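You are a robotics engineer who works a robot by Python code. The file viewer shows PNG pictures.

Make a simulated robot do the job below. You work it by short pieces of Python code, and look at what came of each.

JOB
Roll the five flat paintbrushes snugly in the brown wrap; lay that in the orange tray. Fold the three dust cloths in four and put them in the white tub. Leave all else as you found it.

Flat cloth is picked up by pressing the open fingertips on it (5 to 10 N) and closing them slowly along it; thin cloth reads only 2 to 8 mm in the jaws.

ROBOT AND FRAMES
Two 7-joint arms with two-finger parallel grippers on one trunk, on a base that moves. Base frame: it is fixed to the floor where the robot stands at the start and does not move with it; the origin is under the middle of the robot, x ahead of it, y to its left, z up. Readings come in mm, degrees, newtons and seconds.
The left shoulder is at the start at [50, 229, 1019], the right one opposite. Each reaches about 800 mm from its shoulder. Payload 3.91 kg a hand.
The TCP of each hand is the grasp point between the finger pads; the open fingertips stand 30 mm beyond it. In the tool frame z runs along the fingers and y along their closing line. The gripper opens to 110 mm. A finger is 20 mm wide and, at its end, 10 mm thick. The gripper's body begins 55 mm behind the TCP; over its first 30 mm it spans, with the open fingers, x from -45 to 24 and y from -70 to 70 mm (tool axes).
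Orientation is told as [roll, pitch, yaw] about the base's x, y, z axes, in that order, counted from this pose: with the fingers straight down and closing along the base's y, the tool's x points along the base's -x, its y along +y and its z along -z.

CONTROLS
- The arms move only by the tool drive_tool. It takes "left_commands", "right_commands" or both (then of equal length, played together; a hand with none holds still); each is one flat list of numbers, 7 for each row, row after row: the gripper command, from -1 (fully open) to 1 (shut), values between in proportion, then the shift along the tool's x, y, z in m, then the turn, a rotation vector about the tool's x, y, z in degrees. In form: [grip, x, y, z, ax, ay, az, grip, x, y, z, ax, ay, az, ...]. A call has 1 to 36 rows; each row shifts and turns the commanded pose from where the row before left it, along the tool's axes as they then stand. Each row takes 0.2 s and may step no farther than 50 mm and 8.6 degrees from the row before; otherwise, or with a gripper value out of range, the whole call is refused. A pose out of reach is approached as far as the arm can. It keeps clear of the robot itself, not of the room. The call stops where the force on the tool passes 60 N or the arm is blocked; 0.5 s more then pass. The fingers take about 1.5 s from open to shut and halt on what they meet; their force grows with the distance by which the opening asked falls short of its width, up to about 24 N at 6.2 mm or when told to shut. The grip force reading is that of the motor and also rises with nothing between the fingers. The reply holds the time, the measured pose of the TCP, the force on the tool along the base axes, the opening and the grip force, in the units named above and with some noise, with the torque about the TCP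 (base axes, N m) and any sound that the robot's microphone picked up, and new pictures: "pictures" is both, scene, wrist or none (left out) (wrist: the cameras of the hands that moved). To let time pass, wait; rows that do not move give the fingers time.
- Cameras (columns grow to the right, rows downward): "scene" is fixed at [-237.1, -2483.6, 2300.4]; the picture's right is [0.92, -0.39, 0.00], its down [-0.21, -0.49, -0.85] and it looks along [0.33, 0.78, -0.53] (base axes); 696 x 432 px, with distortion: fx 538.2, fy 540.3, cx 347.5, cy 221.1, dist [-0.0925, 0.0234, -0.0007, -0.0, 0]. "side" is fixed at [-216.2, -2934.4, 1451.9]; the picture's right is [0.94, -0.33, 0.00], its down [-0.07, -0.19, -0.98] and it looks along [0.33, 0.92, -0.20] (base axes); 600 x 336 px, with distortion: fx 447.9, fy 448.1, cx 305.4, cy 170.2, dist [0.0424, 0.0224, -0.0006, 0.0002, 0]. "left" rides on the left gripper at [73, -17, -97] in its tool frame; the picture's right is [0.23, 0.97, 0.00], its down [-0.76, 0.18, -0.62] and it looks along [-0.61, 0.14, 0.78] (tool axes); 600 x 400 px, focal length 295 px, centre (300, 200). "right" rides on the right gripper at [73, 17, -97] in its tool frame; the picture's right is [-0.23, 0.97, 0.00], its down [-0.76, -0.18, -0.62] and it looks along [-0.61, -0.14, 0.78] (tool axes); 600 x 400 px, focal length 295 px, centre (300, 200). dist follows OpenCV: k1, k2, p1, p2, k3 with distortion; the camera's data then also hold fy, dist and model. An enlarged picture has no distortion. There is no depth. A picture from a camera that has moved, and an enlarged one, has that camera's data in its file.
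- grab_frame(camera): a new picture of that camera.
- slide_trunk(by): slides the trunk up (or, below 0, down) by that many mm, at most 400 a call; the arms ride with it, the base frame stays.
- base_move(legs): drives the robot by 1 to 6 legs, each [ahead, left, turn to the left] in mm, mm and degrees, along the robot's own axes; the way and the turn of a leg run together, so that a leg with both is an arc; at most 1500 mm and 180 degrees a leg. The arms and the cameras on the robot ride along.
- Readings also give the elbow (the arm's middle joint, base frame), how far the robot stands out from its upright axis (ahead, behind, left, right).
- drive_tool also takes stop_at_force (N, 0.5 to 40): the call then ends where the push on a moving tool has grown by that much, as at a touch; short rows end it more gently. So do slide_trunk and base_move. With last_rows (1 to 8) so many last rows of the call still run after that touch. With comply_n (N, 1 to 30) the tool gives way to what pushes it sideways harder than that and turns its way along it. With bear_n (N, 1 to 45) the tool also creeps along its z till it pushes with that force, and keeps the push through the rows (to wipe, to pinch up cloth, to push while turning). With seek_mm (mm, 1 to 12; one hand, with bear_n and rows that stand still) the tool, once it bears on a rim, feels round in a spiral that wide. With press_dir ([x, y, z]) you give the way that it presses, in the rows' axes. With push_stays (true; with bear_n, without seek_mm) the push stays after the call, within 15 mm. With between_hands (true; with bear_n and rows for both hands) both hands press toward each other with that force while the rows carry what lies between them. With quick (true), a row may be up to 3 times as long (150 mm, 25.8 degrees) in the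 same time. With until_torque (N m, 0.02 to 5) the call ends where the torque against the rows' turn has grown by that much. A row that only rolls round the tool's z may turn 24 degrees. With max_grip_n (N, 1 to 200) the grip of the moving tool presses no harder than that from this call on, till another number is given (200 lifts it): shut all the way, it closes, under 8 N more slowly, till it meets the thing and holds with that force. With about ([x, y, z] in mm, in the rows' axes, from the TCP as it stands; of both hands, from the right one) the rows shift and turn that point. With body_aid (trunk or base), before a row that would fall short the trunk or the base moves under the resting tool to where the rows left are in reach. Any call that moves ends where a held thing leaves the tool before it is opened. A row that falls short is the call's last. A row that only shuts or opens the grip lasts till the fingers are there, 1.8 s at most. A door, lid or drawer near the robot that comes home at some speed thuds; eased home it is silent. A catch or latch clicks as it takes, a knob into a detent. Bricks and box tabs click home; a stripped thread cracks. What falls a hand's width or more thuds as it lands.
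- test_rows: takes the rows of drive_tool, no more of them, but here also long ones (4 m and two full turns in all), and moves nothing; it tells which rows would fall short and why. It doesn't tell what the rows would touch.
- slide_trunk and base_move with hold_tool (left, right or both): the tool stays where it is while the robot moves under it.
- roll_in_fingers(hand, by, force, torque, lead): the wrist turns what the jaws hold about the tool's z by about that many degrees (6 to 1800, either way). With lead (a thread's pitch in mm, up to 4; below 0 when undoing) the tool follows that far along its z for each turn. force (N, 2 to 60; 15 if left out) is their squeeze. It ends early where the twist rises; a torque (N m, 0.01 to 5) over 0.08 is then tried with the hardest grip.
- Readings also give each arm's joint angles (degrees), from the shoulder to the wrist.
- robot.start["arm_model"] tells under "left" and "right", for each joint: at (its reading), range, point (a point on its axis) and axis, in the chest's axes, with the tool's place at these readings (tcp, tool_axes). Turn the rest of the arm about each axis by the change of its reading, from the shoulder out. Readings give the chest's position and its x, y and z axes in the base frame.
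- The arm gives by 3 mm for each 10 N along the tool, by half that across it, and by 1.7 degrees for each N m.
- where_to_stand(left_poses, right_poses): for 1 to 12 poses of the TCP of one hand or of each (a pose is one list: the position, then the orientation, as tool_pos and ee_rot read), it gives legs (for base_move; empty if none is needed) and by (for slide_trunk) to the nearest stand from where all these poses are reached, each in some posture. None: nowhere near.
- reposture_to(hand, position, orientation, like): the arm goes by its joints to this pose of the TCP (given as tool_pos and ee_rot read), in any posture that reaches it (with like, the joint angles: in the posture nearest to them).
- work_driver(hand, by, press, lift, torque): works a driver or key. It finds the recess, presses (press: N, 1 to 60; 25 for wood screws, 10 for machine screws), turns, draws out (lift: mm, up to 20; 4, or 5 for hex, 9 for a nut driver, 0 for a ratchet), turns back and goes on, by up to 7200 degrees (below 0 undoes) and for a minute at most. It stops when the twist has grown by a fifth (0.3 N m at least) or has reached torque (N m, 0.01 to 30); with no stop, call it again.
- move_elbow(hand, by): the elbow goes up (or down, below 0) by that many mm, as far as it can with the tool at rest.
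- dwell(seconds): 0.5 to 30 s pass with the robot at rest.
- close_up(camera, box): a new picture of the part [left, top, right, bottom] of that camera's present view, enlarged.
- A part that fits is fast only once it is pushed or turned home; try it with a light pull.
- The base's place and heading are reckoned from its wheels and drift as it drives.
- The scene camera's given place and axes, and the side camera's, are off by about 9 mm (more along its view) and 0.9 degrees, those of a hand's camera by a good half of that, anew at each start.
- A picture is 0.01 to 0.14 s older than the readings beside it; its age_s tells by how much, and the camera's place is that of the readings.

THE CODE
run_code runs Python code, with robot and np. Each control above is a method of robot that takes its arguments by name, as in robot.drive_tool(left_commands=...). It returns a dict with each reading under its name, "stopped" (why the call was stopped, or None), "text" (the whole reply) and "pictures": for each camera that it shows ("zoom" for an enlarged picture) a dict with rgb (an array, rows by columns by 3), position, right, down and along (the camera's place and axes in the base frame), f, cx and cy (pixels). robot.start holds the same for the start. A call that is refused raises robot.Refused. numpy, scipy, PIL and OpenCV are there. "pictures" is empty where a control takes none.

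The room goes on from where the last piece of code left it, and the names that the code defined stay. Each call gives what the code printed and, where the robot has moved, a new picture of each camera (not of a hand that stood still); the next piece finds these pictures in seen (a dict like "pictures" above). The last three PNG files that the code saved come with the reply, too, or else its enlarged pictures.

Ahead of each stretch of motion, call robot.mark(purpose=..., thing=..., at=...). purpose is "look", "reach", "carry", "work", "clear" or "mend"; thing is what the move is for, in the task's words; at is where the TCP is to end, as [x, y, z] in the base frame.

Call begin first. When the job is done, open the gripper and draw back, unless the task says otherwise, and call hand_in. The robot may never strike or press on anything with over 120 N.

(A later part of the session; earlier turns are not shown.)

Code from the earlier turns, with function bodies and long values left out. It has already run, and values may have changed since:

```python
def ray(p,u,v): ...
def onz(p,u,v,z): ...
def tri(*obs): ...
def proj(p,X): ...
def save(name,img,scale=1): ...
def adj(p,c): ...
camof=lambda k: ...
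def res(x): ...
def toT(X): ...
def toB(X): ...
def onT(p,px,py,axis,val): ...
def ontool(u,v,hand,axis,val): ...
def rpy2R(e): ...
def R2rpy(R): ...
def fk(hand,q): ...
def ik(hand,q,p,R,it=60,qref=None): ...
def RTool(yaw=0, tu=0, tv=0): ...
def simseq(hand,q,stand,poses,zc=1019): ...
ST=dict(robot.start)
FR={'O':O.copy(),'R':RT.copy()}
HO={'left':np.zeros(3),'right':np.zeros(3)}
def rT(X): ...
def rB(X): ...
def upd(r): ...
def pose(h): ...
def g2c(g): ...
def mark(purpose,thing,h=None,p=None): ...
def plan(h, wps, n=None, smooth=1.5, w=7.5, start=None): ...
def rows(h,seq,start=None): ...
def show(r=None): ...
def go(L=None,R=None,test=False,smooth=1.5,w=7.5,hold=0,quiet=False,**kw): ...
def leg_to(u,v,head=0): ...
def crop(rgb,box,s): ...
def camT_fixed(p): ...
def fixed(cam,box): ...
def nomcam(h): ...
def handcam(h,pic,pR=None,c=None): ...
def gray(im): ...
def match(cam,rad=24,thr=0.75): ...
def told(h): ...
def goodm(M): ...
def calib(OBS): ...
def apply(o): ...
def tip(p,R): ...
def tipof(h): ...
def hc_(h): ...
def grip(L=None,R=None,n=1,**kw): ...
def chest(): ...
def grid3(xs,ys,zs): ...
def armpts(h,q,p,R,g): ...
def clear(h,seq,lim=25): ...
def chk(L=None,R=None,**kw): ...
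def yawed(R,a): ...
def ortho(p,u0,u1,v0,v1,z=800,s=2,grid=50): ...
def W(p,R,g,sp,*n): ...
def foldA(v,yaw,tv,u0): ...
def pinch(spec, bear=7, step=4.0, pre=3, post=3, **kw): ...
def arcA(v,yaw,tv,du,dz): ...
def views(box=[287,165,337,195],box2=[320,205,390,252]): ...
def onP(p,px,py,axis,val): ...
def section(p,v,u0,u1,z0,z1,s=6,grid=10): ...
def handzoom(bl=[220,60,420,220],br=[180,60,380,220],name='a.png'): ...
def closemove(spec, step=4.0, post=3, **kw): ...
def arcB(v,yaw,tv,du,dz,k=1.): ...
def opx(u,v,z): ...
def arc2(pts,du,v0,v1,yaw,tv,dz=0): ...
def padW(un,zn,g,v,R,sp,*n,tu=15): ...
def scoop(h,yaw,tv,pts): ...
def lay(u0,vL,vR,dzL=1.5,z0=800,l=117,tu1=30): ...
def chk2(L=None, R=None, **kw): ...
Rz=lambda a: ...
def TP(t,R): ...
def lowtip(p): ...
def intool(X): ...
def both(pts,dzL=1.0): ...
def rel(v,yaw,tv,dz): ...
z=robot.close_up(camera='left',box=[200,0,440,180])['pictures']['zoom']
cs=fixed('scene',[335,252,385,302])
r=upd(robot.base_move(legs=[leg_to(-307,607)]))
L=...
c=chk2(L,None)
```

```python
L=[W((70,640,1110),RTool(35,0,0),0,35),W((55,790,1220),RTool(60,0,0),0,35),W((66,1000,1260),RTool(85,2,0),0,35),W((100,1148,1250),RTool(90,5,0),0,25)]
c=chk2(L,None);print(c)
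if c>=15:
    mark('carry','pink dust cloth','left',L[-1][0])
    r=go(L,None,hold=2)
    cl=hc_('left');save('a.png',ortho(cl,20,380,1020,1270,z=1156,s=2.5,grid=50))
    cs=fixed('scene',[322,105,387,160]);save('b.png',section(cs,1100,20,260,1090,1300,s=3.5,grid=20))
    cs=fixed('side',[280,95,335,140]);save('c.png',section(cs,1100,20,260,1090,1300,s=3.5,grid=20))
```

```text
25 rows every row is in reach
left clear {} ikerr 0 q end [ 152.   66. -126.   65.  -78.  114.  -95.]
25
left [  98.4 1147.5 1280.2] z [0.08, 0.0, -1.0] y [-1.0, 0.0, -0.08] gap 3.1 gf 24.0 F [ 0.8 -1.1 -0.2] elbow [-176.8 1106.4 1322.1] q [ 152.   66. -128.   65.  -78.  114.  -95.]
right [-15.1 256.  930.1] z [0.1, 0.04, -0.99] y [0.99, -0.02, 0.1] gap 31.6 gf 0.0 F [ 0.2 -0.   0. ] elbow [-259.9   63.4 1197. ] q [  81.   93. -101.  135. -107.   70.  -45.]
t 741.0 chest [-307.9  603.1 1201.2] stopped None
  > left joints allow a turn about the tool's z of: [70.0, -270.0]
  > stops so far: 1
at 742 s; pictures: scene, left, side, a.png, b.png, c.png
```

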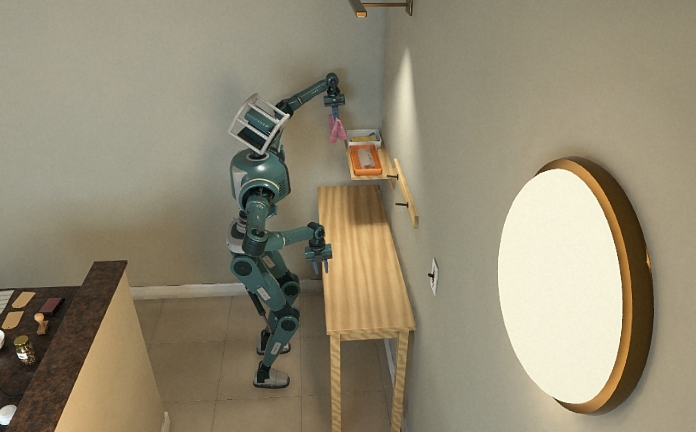

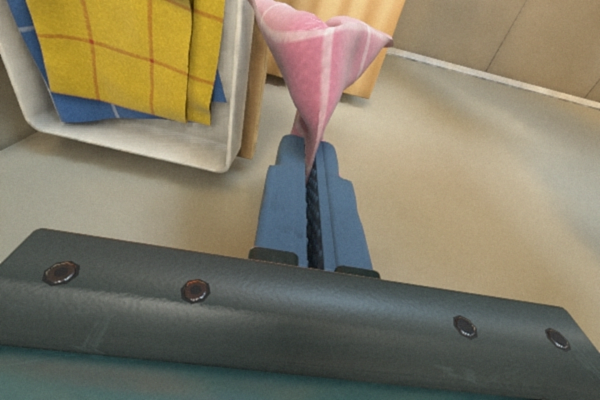

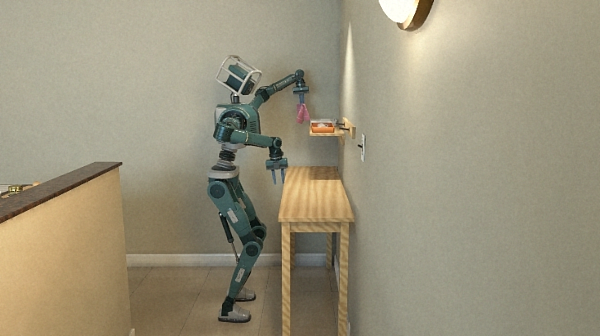

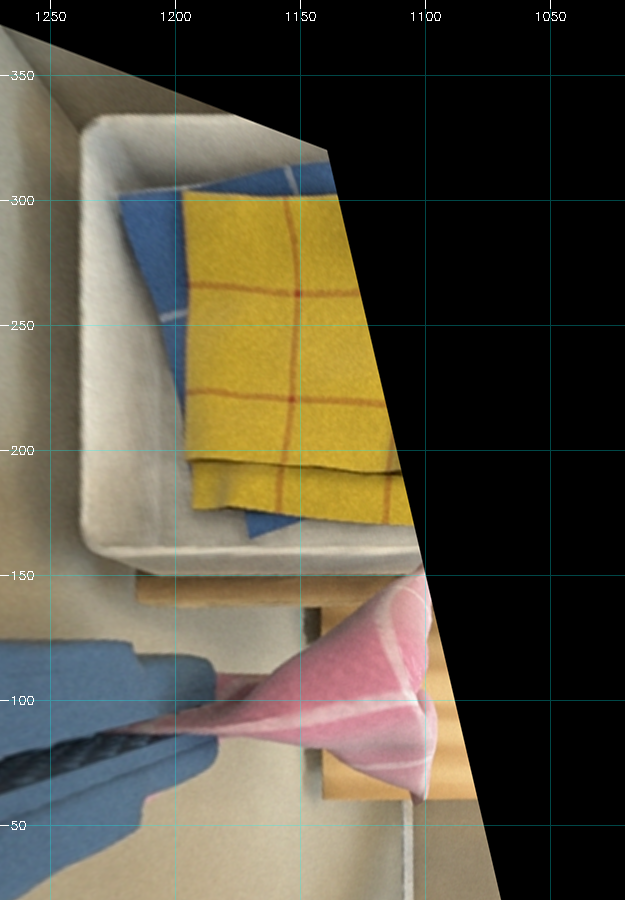

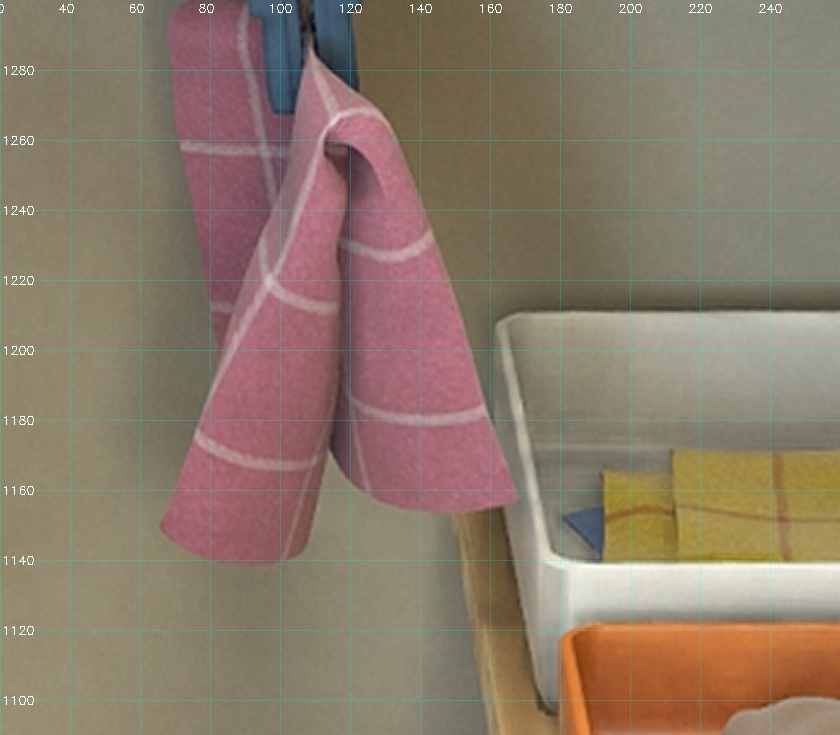

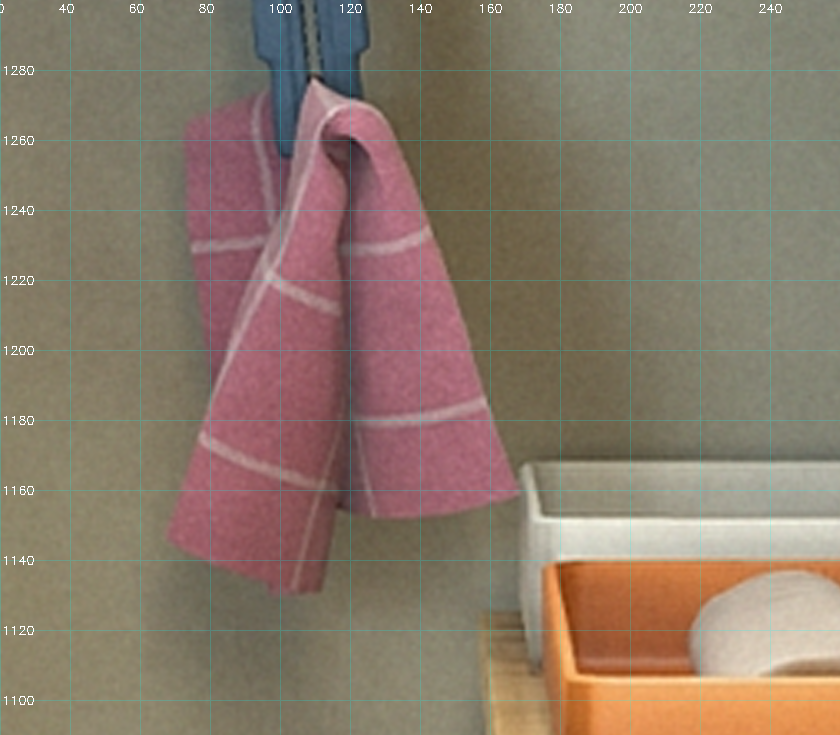

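```python
print(tipof('left'), ST['robot x, y, heading'], np.degrees(np.arctan2(FR['R'][1,0],FR['R'][0,0])))
t=tipof('left')
cs=fixed('scene',[322,95,387,150]);a=section(cs,t[1],70,130,1235,1295,s=8,grid=10)
cs2=fixed('side',[285,85,325,125]);b=section(cs2,t[1],70,130,1235,1295,s=8,grid=10)
save('a.png',np.hstack([a,b]))
cs=fixed('scene',[342,120,387,150]);save('b.png',ortho(cs,140,380,1020,1270,z=1156,s=2.5,grid=50))
save('c.png',ortho(cl,140,380,1020,1270,z=1156,s=2.5,grid=50))
print(cs['position'],cs2['position'])
```

```text
[ 100.9 1147.6 1250.3] [237.2, -288.8, -19.0] -18.634142528948416
[  -48.  -1617.5  2297.9] [  117.2 -2045.9  1452.8]
at 742 s; pictures: a.png, b.png, c.png
```

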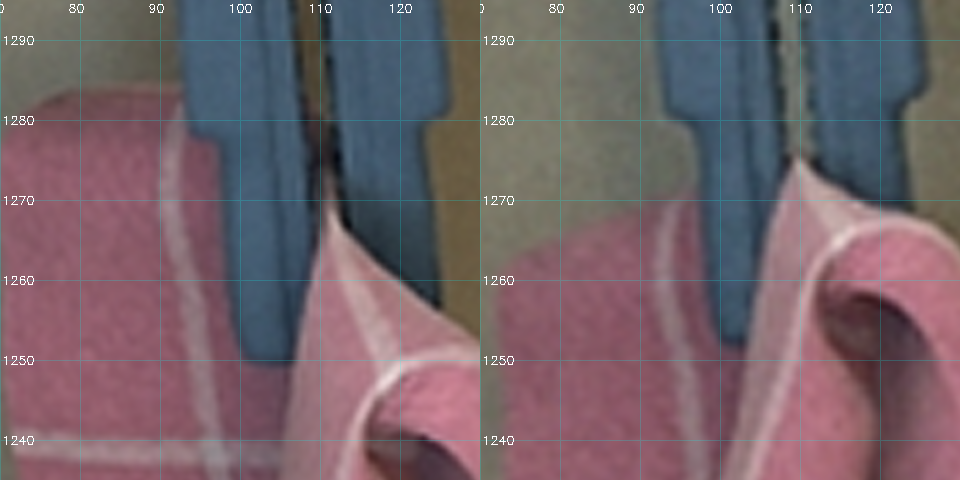

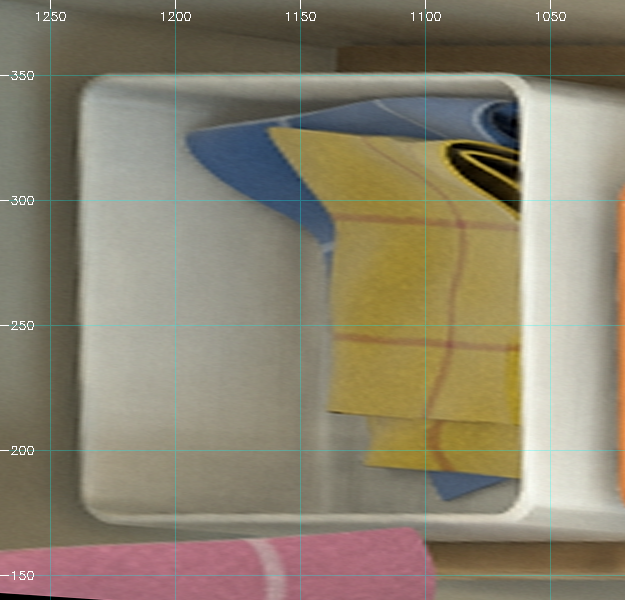

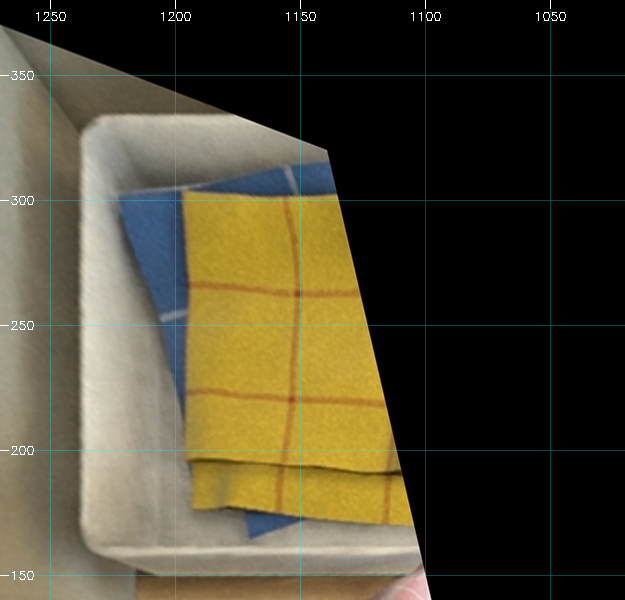

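```python
HO['left']=HO['left']+np.array([8,-3,0.]);print(tipof('left'))
cs=fixed('scene',[362,124,385,146]);cs2=fixed('side',[322,112,342,130])
ims=[]
for v in (1085,1110):
    ims.append(np.hstack([section(cs,v,270,360,1130,1185,s=6,grid=10),section(cs2,v,270,360,1130,1185,s=6,grid=10)]))
save('a.png',np.vstack(ims))
save('b.png',cs['rgb']);save('c.png',cs2['rgb'])
```

```text
[ 108.9 1144.6 1250.3]
at 742 s; pictures: a.png, b.png, c.png
```

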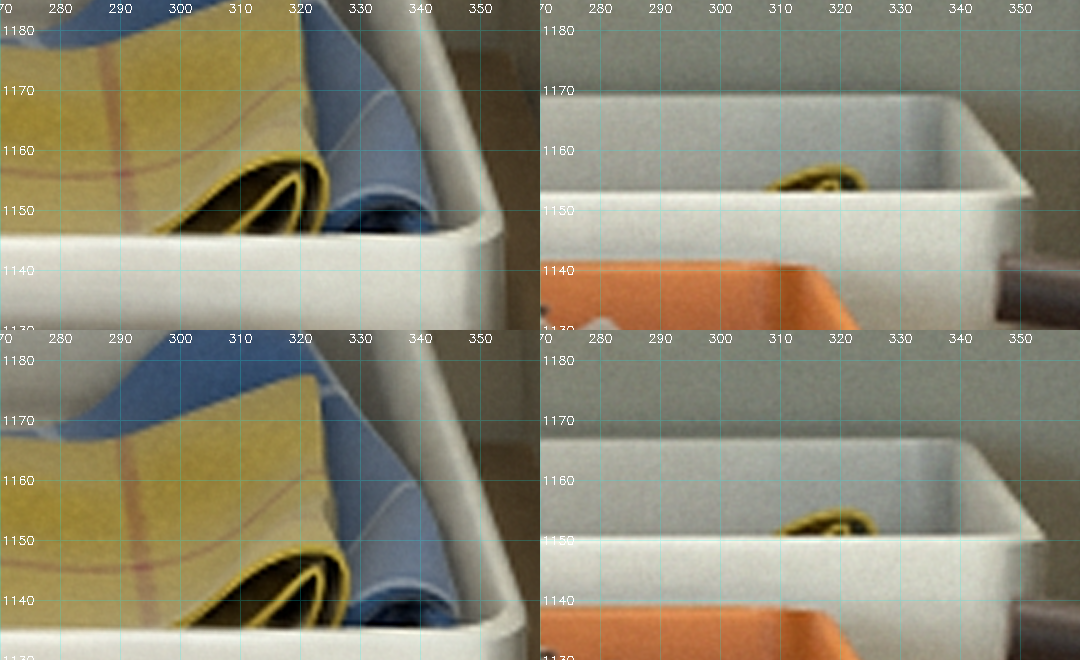

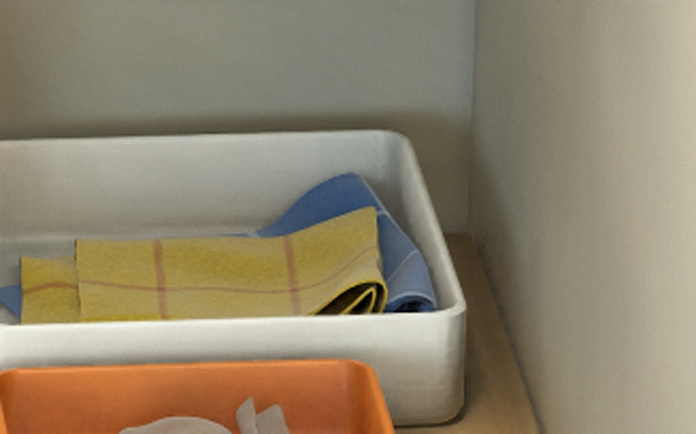

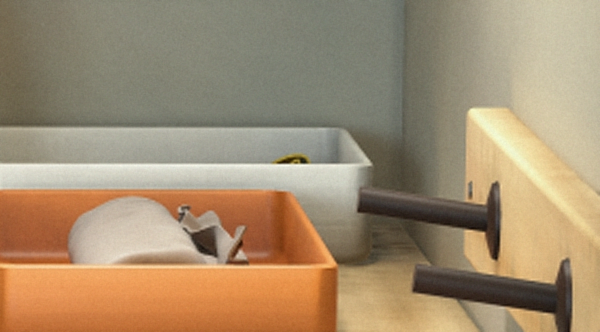

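```python
L=[W((120,1130,1233),RTool(72,5,0),0,10),W((152,1130,1220),RTool(72,5,0),0,11),W((192,1138,1193),RTool(78,6,0),0,11)]
c=chk2(L,None);print(c)
def look():
    cs=fixed('scene',[325,105,390,155]);save('b.png',section(cs,1100,80,370,1090,1280,s=3.2,grid=20))
    cs=fixed('side',[290,95,345,135]);save('c.png',section(cs,1100,80,370,1090,1280,s=3.2,grid=20))
if c>=10:
    mark('carry','pink dust cloth','left',L[-1][0])
    r=go(L,None,hold=0);look()
```

```text
12 rows every row is in reach
left clear {} ikerr 0 q end [ 133.   59. -121.   54.  -76.  102. -110.]
25
left [ 188.5 1136.7 1222.9] z [0.11, -0.0, -0.99] y [-0.97, 0.2, -0.1] gap 3.1 gf 24.0 F [ 0.1 -1.1 -0.4] elbow [-120.4 1085.7 1318.1] q [ 135.   58. -125.   54.  -74.  101. -109.]
right [-15.1 256.  930.1] z [0.1, 0.04, -0.99] y [0.99, -0.02, 0.1] gap 31.6 gf 0.0 F [0.2 0.2 0. ] elbow [-259.9   63.4 1197. ] q [  81.   93. -101.  135. -107.   70.  -45.]
t 744.7 chest [-307.9  603.1 1201.2] stopped None
  > left joints allow a turn about the tool's z of: [60.0, -280.0]
  > stops so far: 1
at 745 s; pictures: scene, left, side, b.png, c.png
```

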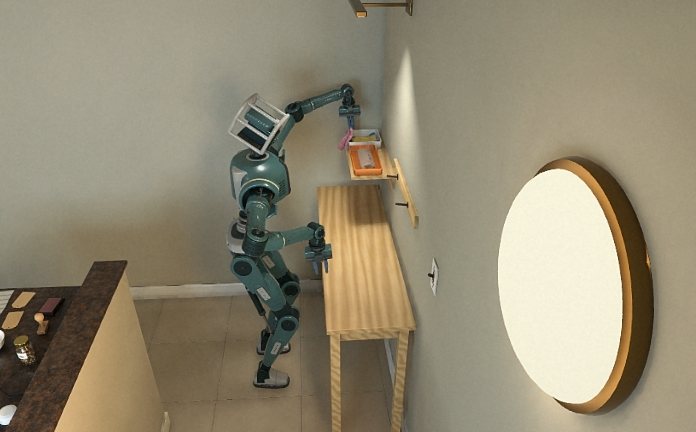

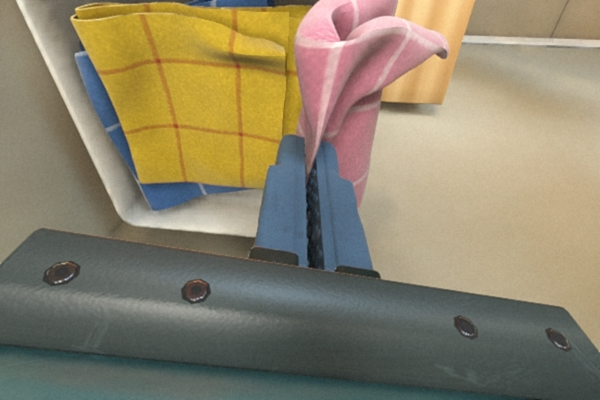

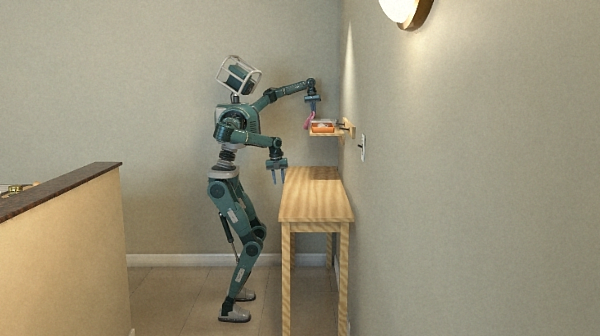

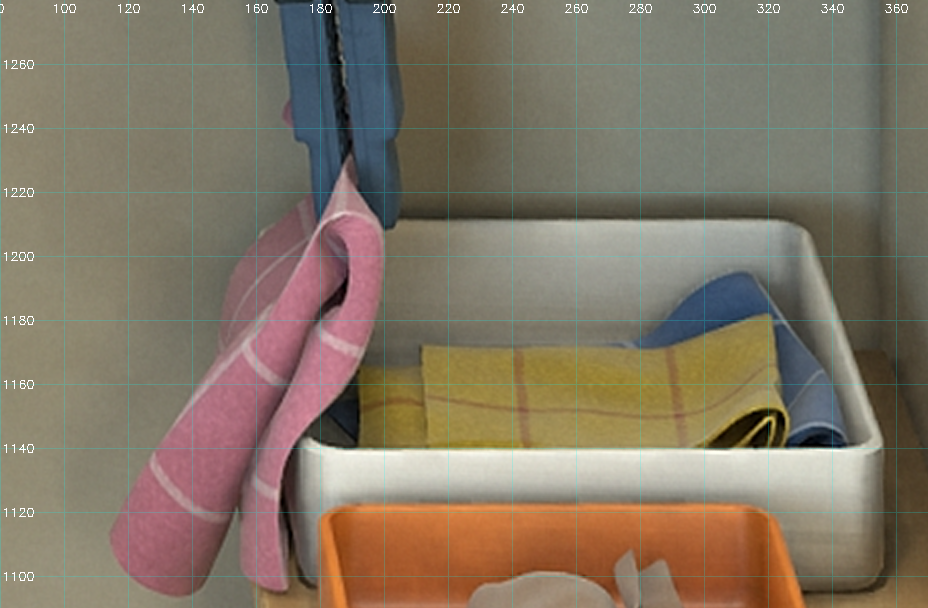

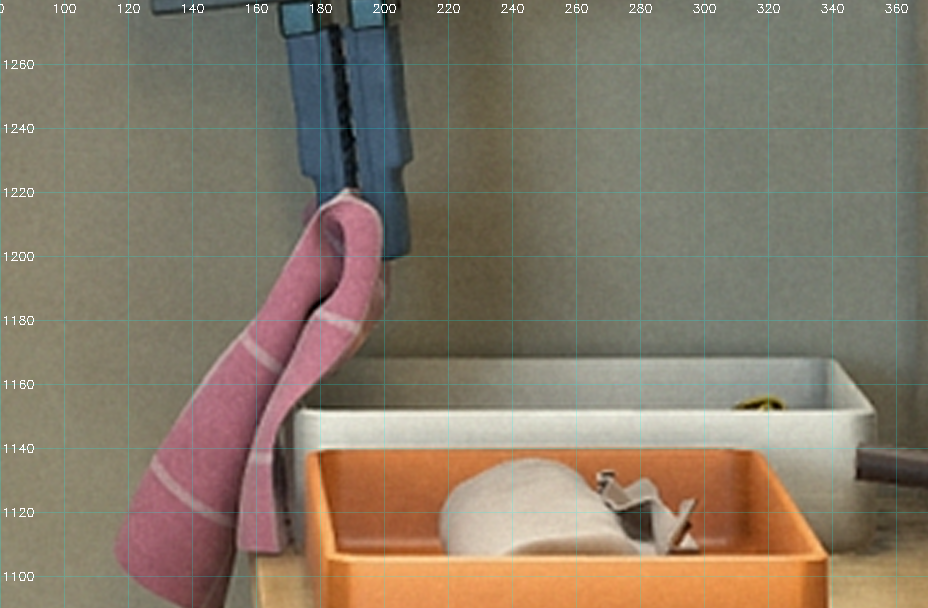

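```python
L=[W((230,1145,1166),RTool(86,9,0),0,11),W((265,1150,1150),RTool(91,12,0),0,10),W((293,1150,1145),RTool(91,15,0),0,9)]
c=chk2(L,None);print(c)
if c>=10:
    mark('carry','pink dust cloth','left',L[-1][0])
    r=go(L,None,hold=1);look()
    save('a.png',ortho(hc_('left'),140,380,1040,1260,z=1132,s=3,grid=50))
```

```text
13 rows every row is in reach
left clear {} ikerr 0 q end [ 116.   44. -120.   26.  -66.   87. -109.]
25
left [ 285.2 1150.8 1173.7] z [0.26, -0.01, -0.97] y [-0.97, -0.01, -0.26] gap 3.1 gf 24.4 F [ 0.3 -0.9 -0.2] elbow [ -38.4 1033.9 1291. ] q [ 115.   44. -119.   26.  -67.   87. -110.]
right [-15.3 256.1 930.2] z [0.1, 0.04, -0.99] y [0.99, -0.02, 0.1] gap 31.6 gf 0.1 F [0.5 0.2 0.1] elbow [-259.9   63.4 1197. ] q [  81.   93. -101.  135. -107.   70.  -45.]
t 747.9 chest [-308.   603.3 1201.2] stopped None
  > left joints allow a turn about the tool's z of: [60.0, -280.0]
  > stops so far: 1
at 748 s; pictures: scene, left, side, b.png, c.png, a.png
```

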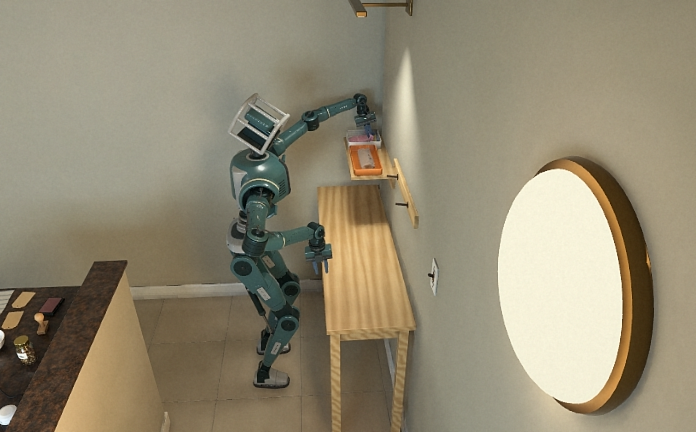

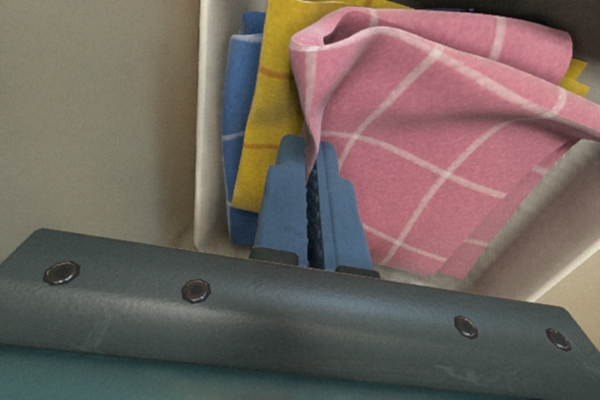

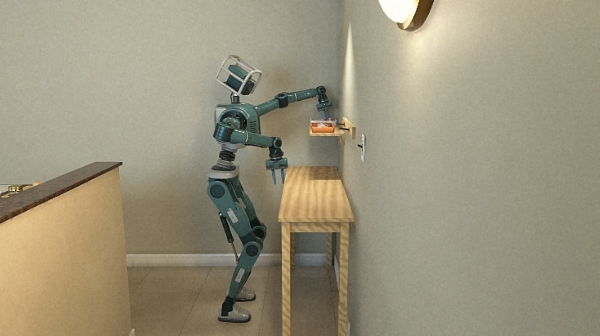

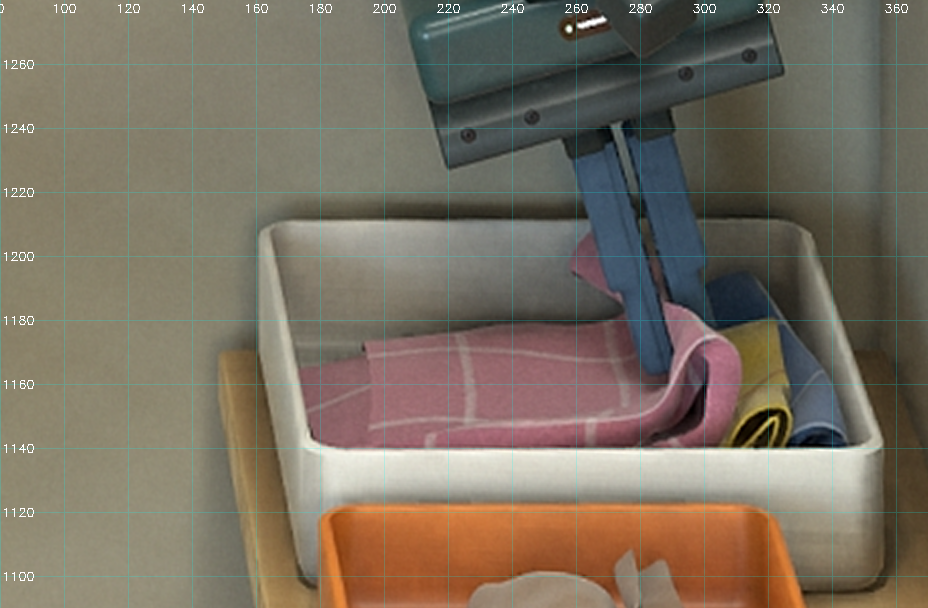

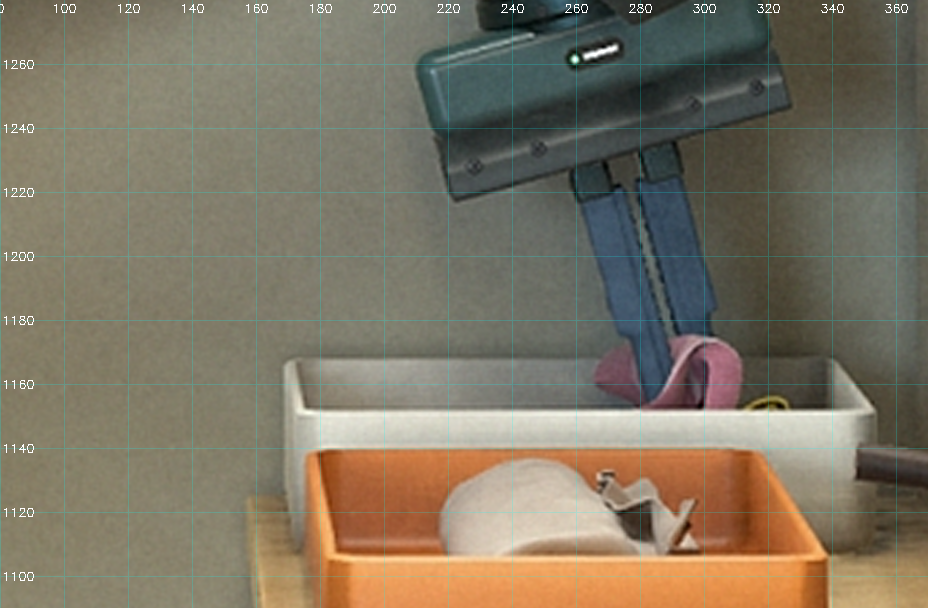

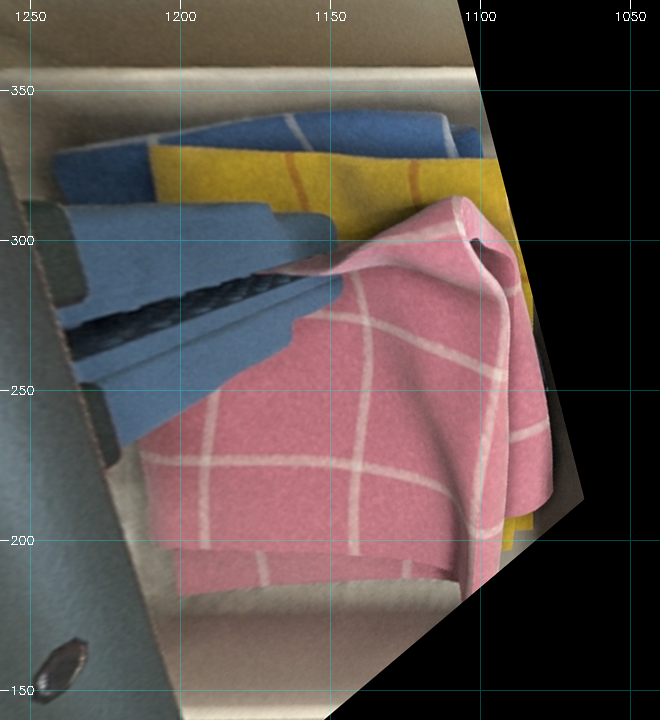

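```python
L=[W((298,1150,1144),RTool(91,15,0),0,6),W((299,1150,1142),RTool(91,16,0),20,8,3),W((309,1150,1148),RTool(91,18,0),20,7),W((317,1150,1159),RTool(91,22,0),18,8),W((303,1148,1188),RTool(91,24,0),18,14),W((240,1142,1222),RTool(90,16,0),18,25)]
c=chk2(L,None,smooth=1.0);print(c)
if c>=3:
    mark('clear','pink dust cloth','left',L[-1][0])
    r=go(L,None,smooth=1.0);look()
    save('a.png',ortho(hc_('left'),140,380,1040,1260,z=1135,s=3,grid=50))
```

```text
13 rows every row is in reach
left clear {('fing', 'tubB'): (15, 6)} ikerr 0 q end [ 132.   53. -121.   44.  -72.   94. -102.]
15
left [ 231.5 1141.3 1251.6] z [0.28, 0.01, -0.96] y [-0.96, -0.0, -0.28] gap 17.1 gf 0.0 F [ 0.9 -1.1 -0.3] elbow [-100.6 1067.7 1330.1] q [ 133.   53. -124.   45.  -71.   93. -102.]
right [-15.2 256.1 930.1] z [0.1, 0.04, -0.99] y [0.99, -0.02, 0.1] gap 31.6 gf 0.0 F [ 0.3  0.3 -0.2] elbow [-259.9   63.4 1197. ] q [  81.   93. -101.  135. -107.   70.  -45.]
t 751.7 chest [-307.9  603.1 1201.4] stopped None
  > left joints allow a turn about the tool's z of: [70.0, -270.0]
  > stops so far: 1
at 752 s; pictures: scene, left, side, b.png, c.png, a.png
```

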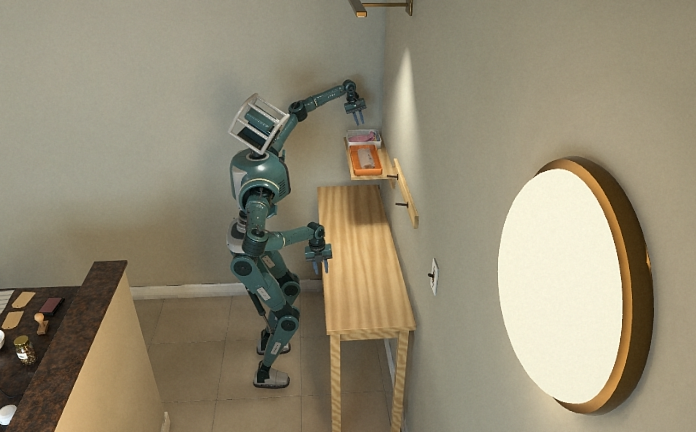

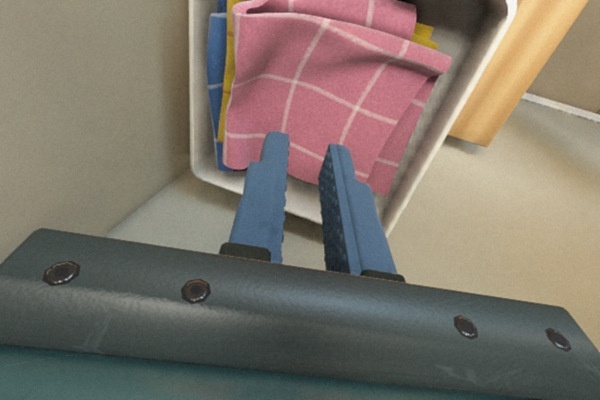

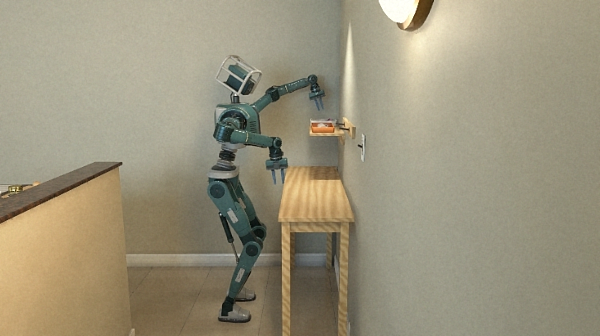

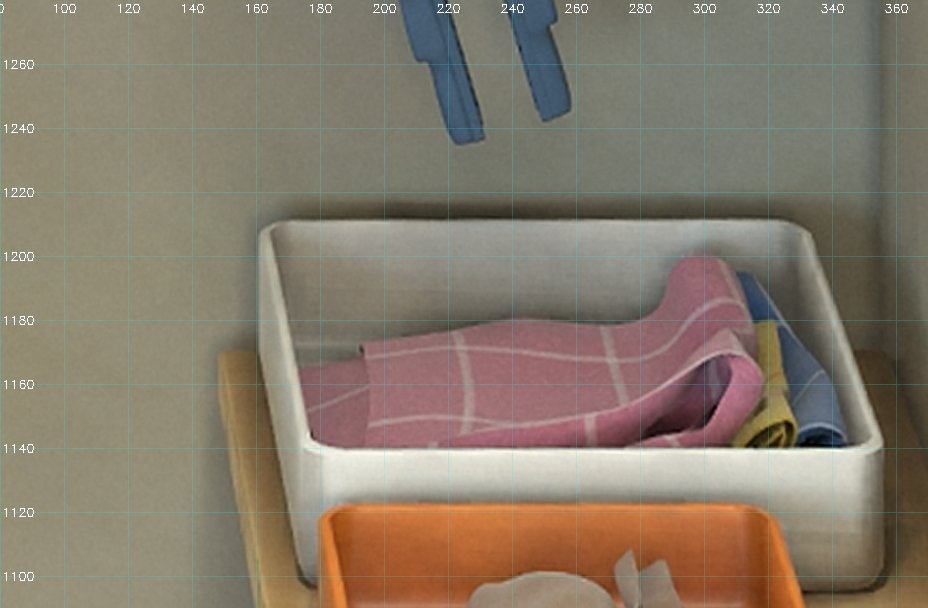

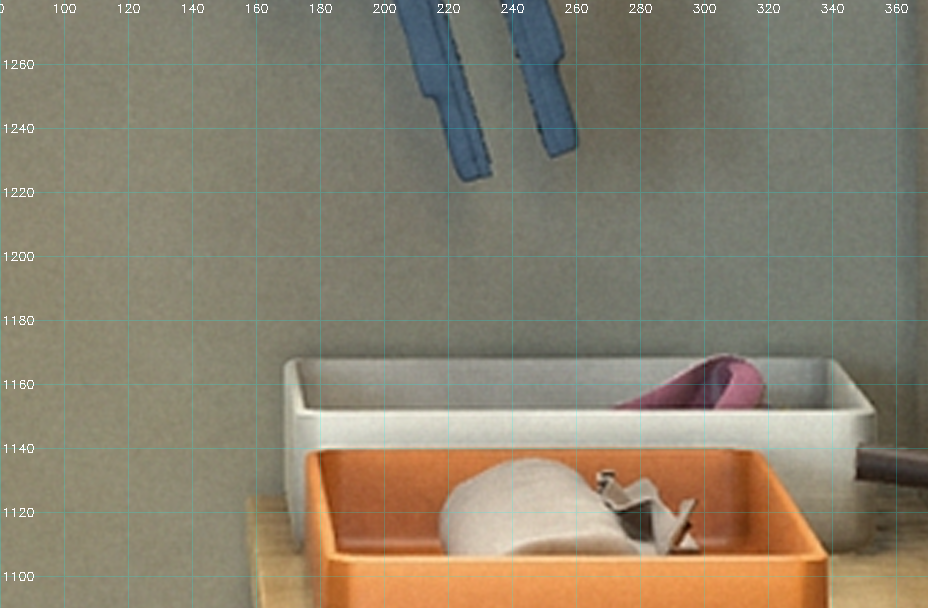

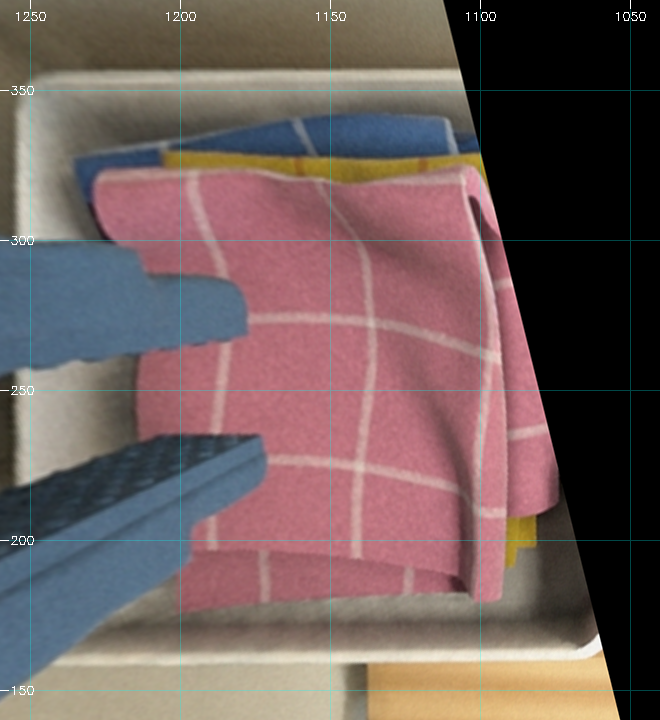

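```python
L=[W((290,1114,1196),RTool(90,15,0),12,22),W((303,1109,1172),RTool(90,14,0),12,14)]
L2=[W((305,1109,1126),RTool(90,14,0),12,5)]
c=chk2(L+L2,None,smooth=1.0);print(c)
if c>=8:
    mark('work','pink dust cloth','left',L2[-1][0])
    go(L,None,smooth=1.0,quiet=True)
    r=go(L2,None,smooth=1.0,stop_at_force=4);print(tipof('left'));look()
```

```text
16 rows every row is in reach
left clear {('fing', 'shelf'): (12, 15)} ikerr 0 q end [ 116.   45. -122.   37.  -66.   83. -101.]
12
left [ 297.  1108.8 1156.3] z [0.24, -0.01, -0.97] y [-0.97, 0.0, -0.24] gap 11.2 gf 0.0 F [ 1.  -0.3  3.2] elbow [ -43.5 1039.8 1292.9] q [ 116.   46. -120.   37.  -67.   84. -102.]
right [-15.3 255.8 930.1] z [0.1, 0.04, -0.99] y [0.99, -0.02, 0.1] gap 31.6 gf 0.0 F [0.4 0.1 0.1] elbow [-259.9   63.4 1197. ] q [  81.   93. -101.  135. -107.   70.  -45.]
t 756.2 chest [-308.   602.9 1201.5] stopped None
  > left joints allow a turn about the tool's z of: [70.0, -270.0]
  > stops so far: 1
[ 304.3 1108.6 1127.2]
at 756 s; pictures: scene, left, side, b.png, c.png
```

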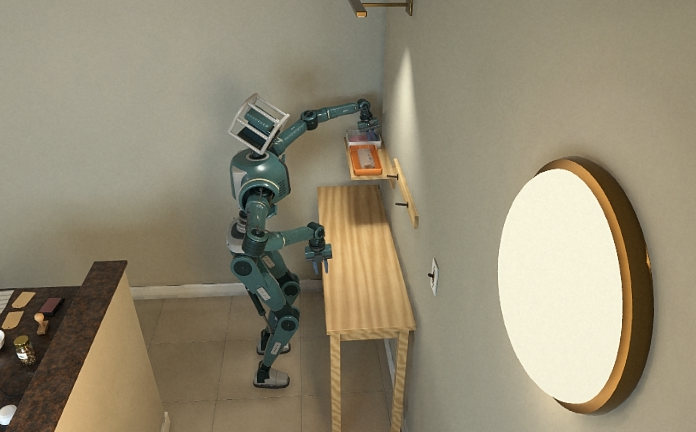

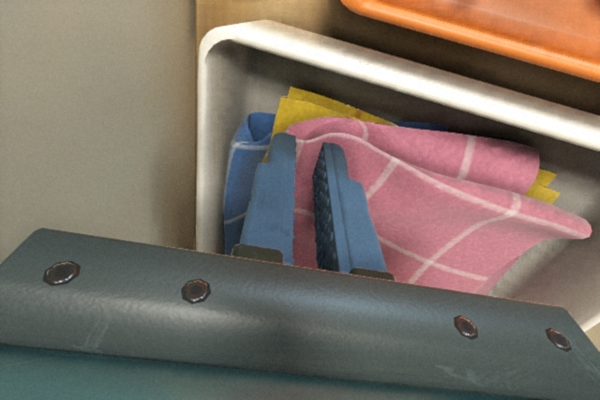

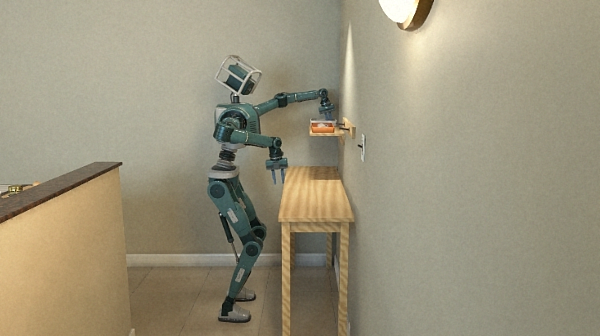

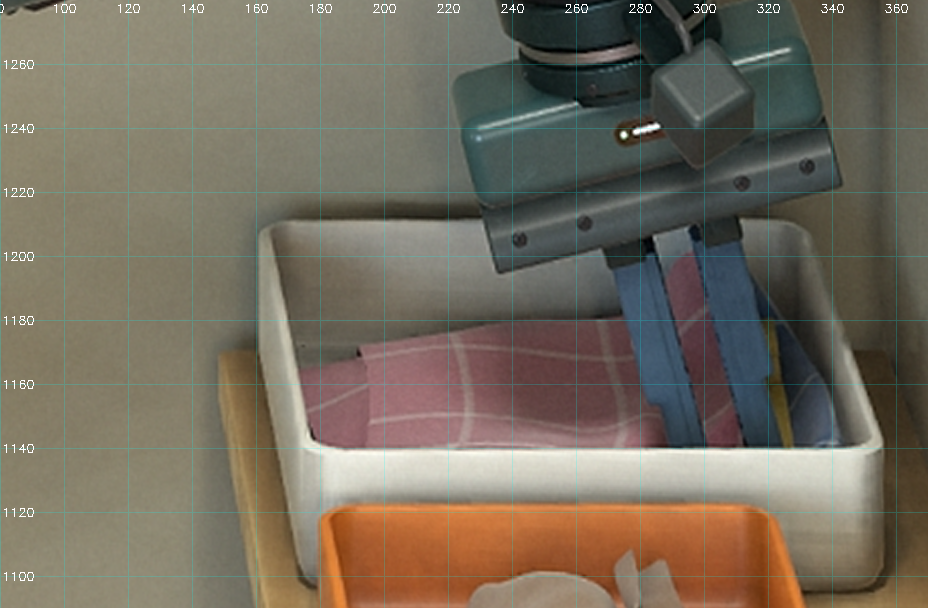

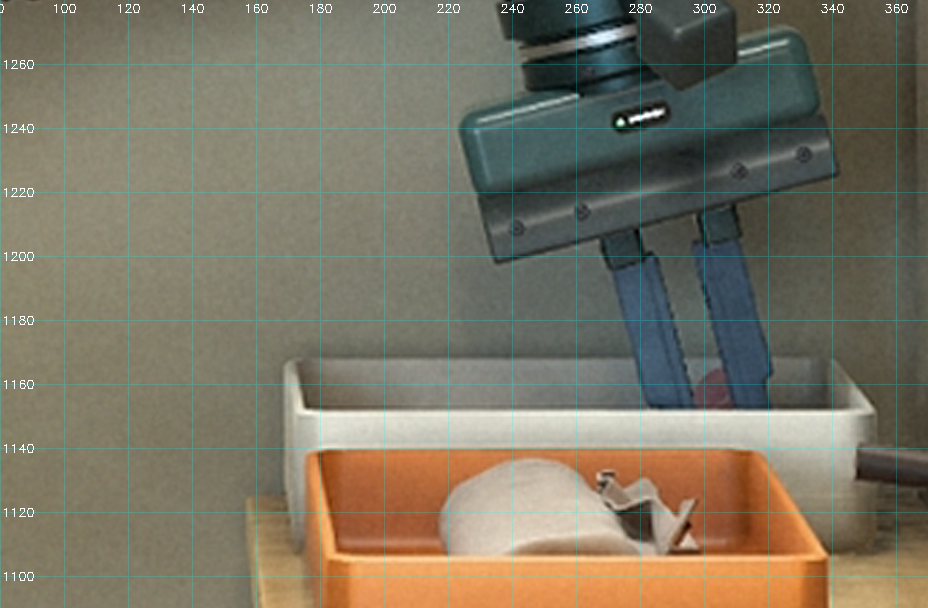

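```python
L=[W((302,1109,1150),RTool(90,14,0),12,9),W((294,1113,1190),RTool(90,15,0),12,16),W((255,1150,1222),RTool(90,15,0),14,25)]
c=chk2(L,None,smooth=1.0);print(c)
if c>=8:
    mark('clear','pink dust cloth','left',L[-1][0])
    r=go(L,None,smooth=1.0,hold=2);look()
    save('a.png',ortho(hc_('left'),140,380,1040,1260,z=1135,s=3,grid=50))
```

```text
9 rows every row is in reach
left clear {('fing', 'shelf'): (17, 0)} ikerr 0 q end [ 127.   47. -121.   31.  -70.   95. -109.]
17
left [ 247.8 1149.1 1250.3] z [0.26, 0.0, -0.97] y [-0.97, -0.01, -0.26] gap 14.3 gf 0.0 F [ 0.4 -1.  -0.1] elbow [ -67.6 1045.3 1327. ] q [ 126.   47. -120.   31.  -71.   95. -108.]
right [-15.1 255.9 930. ] z [0.1, 0.04, -0.99] y [0.99, -0.02, 0.1] gap 31.6 gf 0.1 F [0.3 0.2 0. ] elbow [-259.9   63.4 1197. ] q [  81.   93. -101.  135. -107.   70.  -45.]
t 758.6 chest [-307.7  602.9 1201.4] stopped None
  > left joints allow a turn about the tool's z of: [60.0, -280.0]
  > stops so far: 1
at 759 s; pictures: scene, left, side, b.png, c.png, a.png
```

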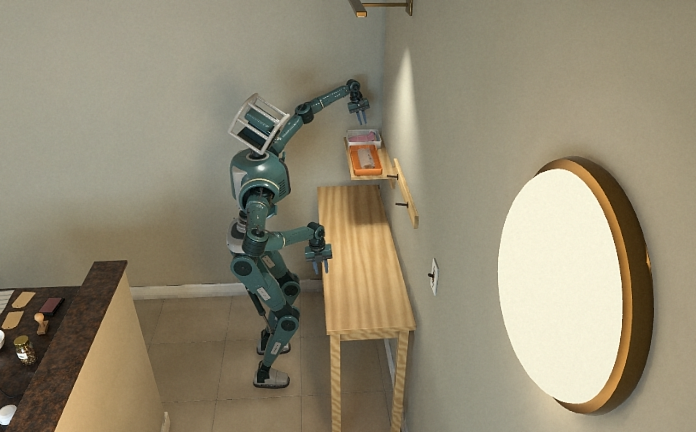

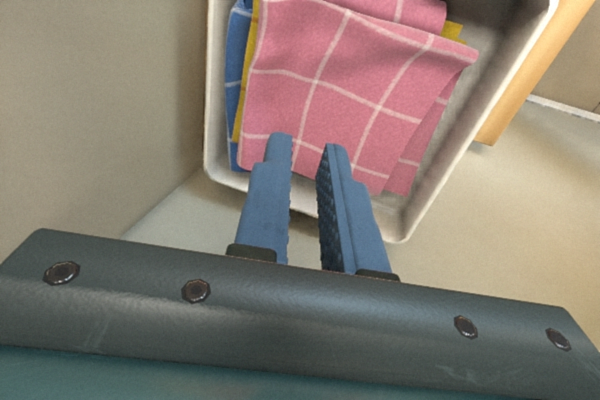

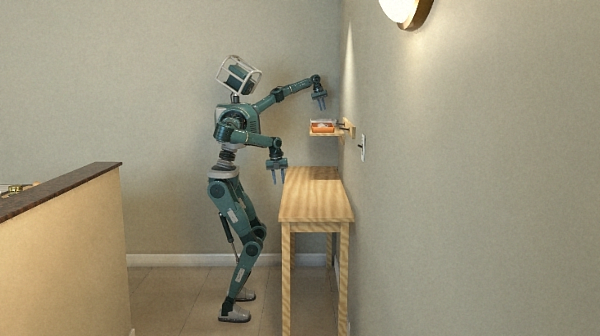

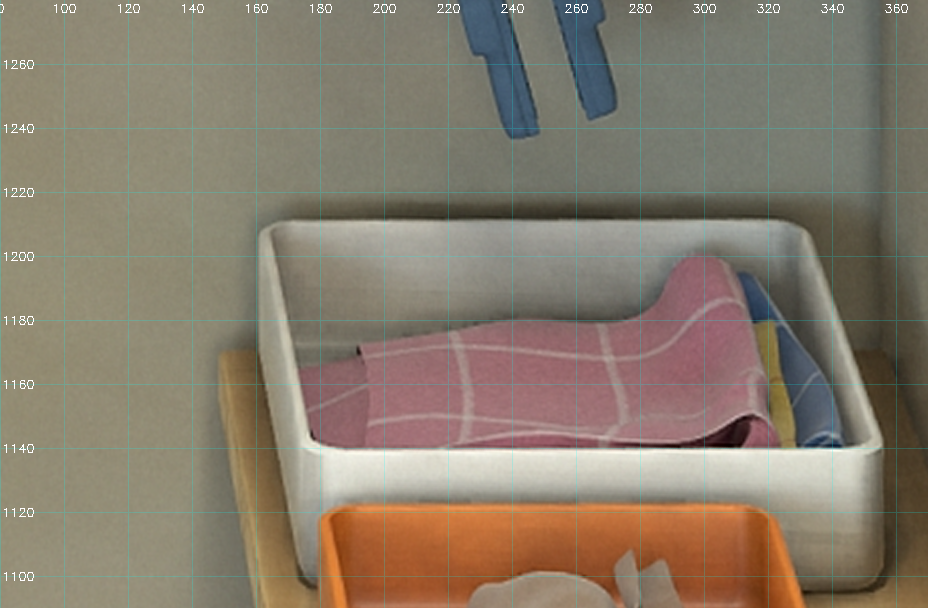

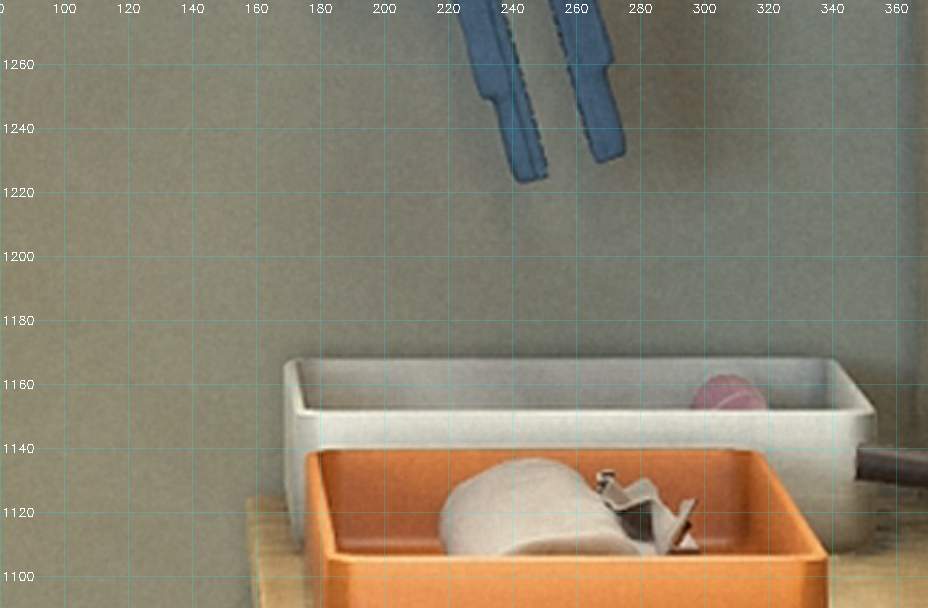

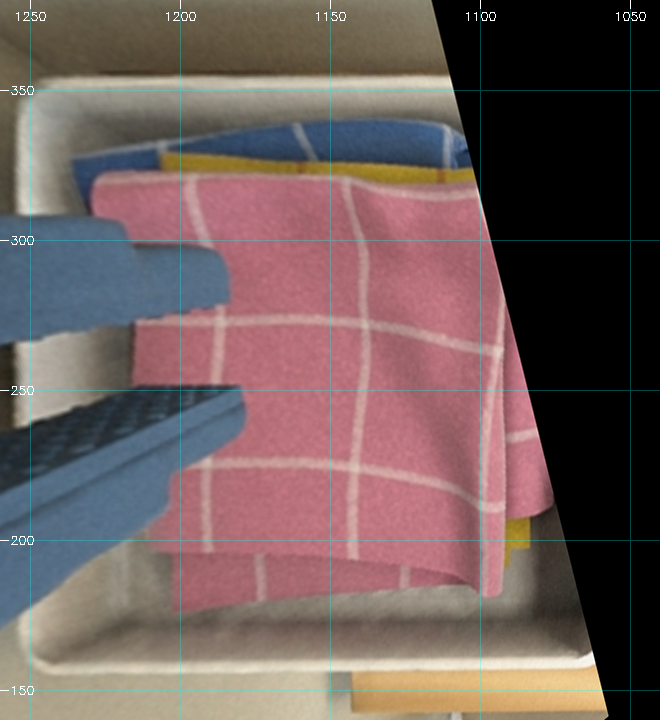

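```python
L=[W((298,1190,1188),RTool(90,16,10),10,22),W((307,1198,1160),RTool(90,16,12),10,14)]
L2=[W((309,1199,1128),RTool(90,16,12),10,5)]
c=chk2(L+L2,None,smooth=1.0);print(c)
if c>=8:
    mark('work','pink dust cloth','left',L2[-1][0])
    go(L,None,smooth=1.0,quiet=True)
    r=go(L2,None,smooth=1.0,stop_at_force=4);print(tipof('left'))
    L=[W((306,1197,1152),RTool(90,16,12),10,9),W((292,1185,1190),RTool(90,17,8),12,16),W((235,1142,1224),RTool(90,15,0),30,25)]
    c=chk2(L,None,smooth=1.0);print(c)
    if c>=5:
        mark('clear','pink dust cloth','left',L[-1][0])
        r=go(L,None,smooth=1.0,hold=1);look()
        save('a.png',ortho(hc_('left'),140,380,1040,1260,z=1132,s=3,grid=50))
```

```text
13 rows left hand would fall short: row 4 (row 4: joint 4 at its end (1 is at the shoulder); short by 18.0 mm and 2.0 degrees; another posture of the arm reaches the last pose; with body_aid the robot looks for a place from which the rows are in reach)
left clear {('fing', 'tubB'): (22, 10), ('fing', 'tubL'): (21, 10), ('fing', 'shelf'): (12, 12), ('body', 'side'): (25, 12)} ikerr 4 q end [ 109.   38. -120.   12.  -73.   81. -116.]
-99
at 759 s; pictures: scene, side
```

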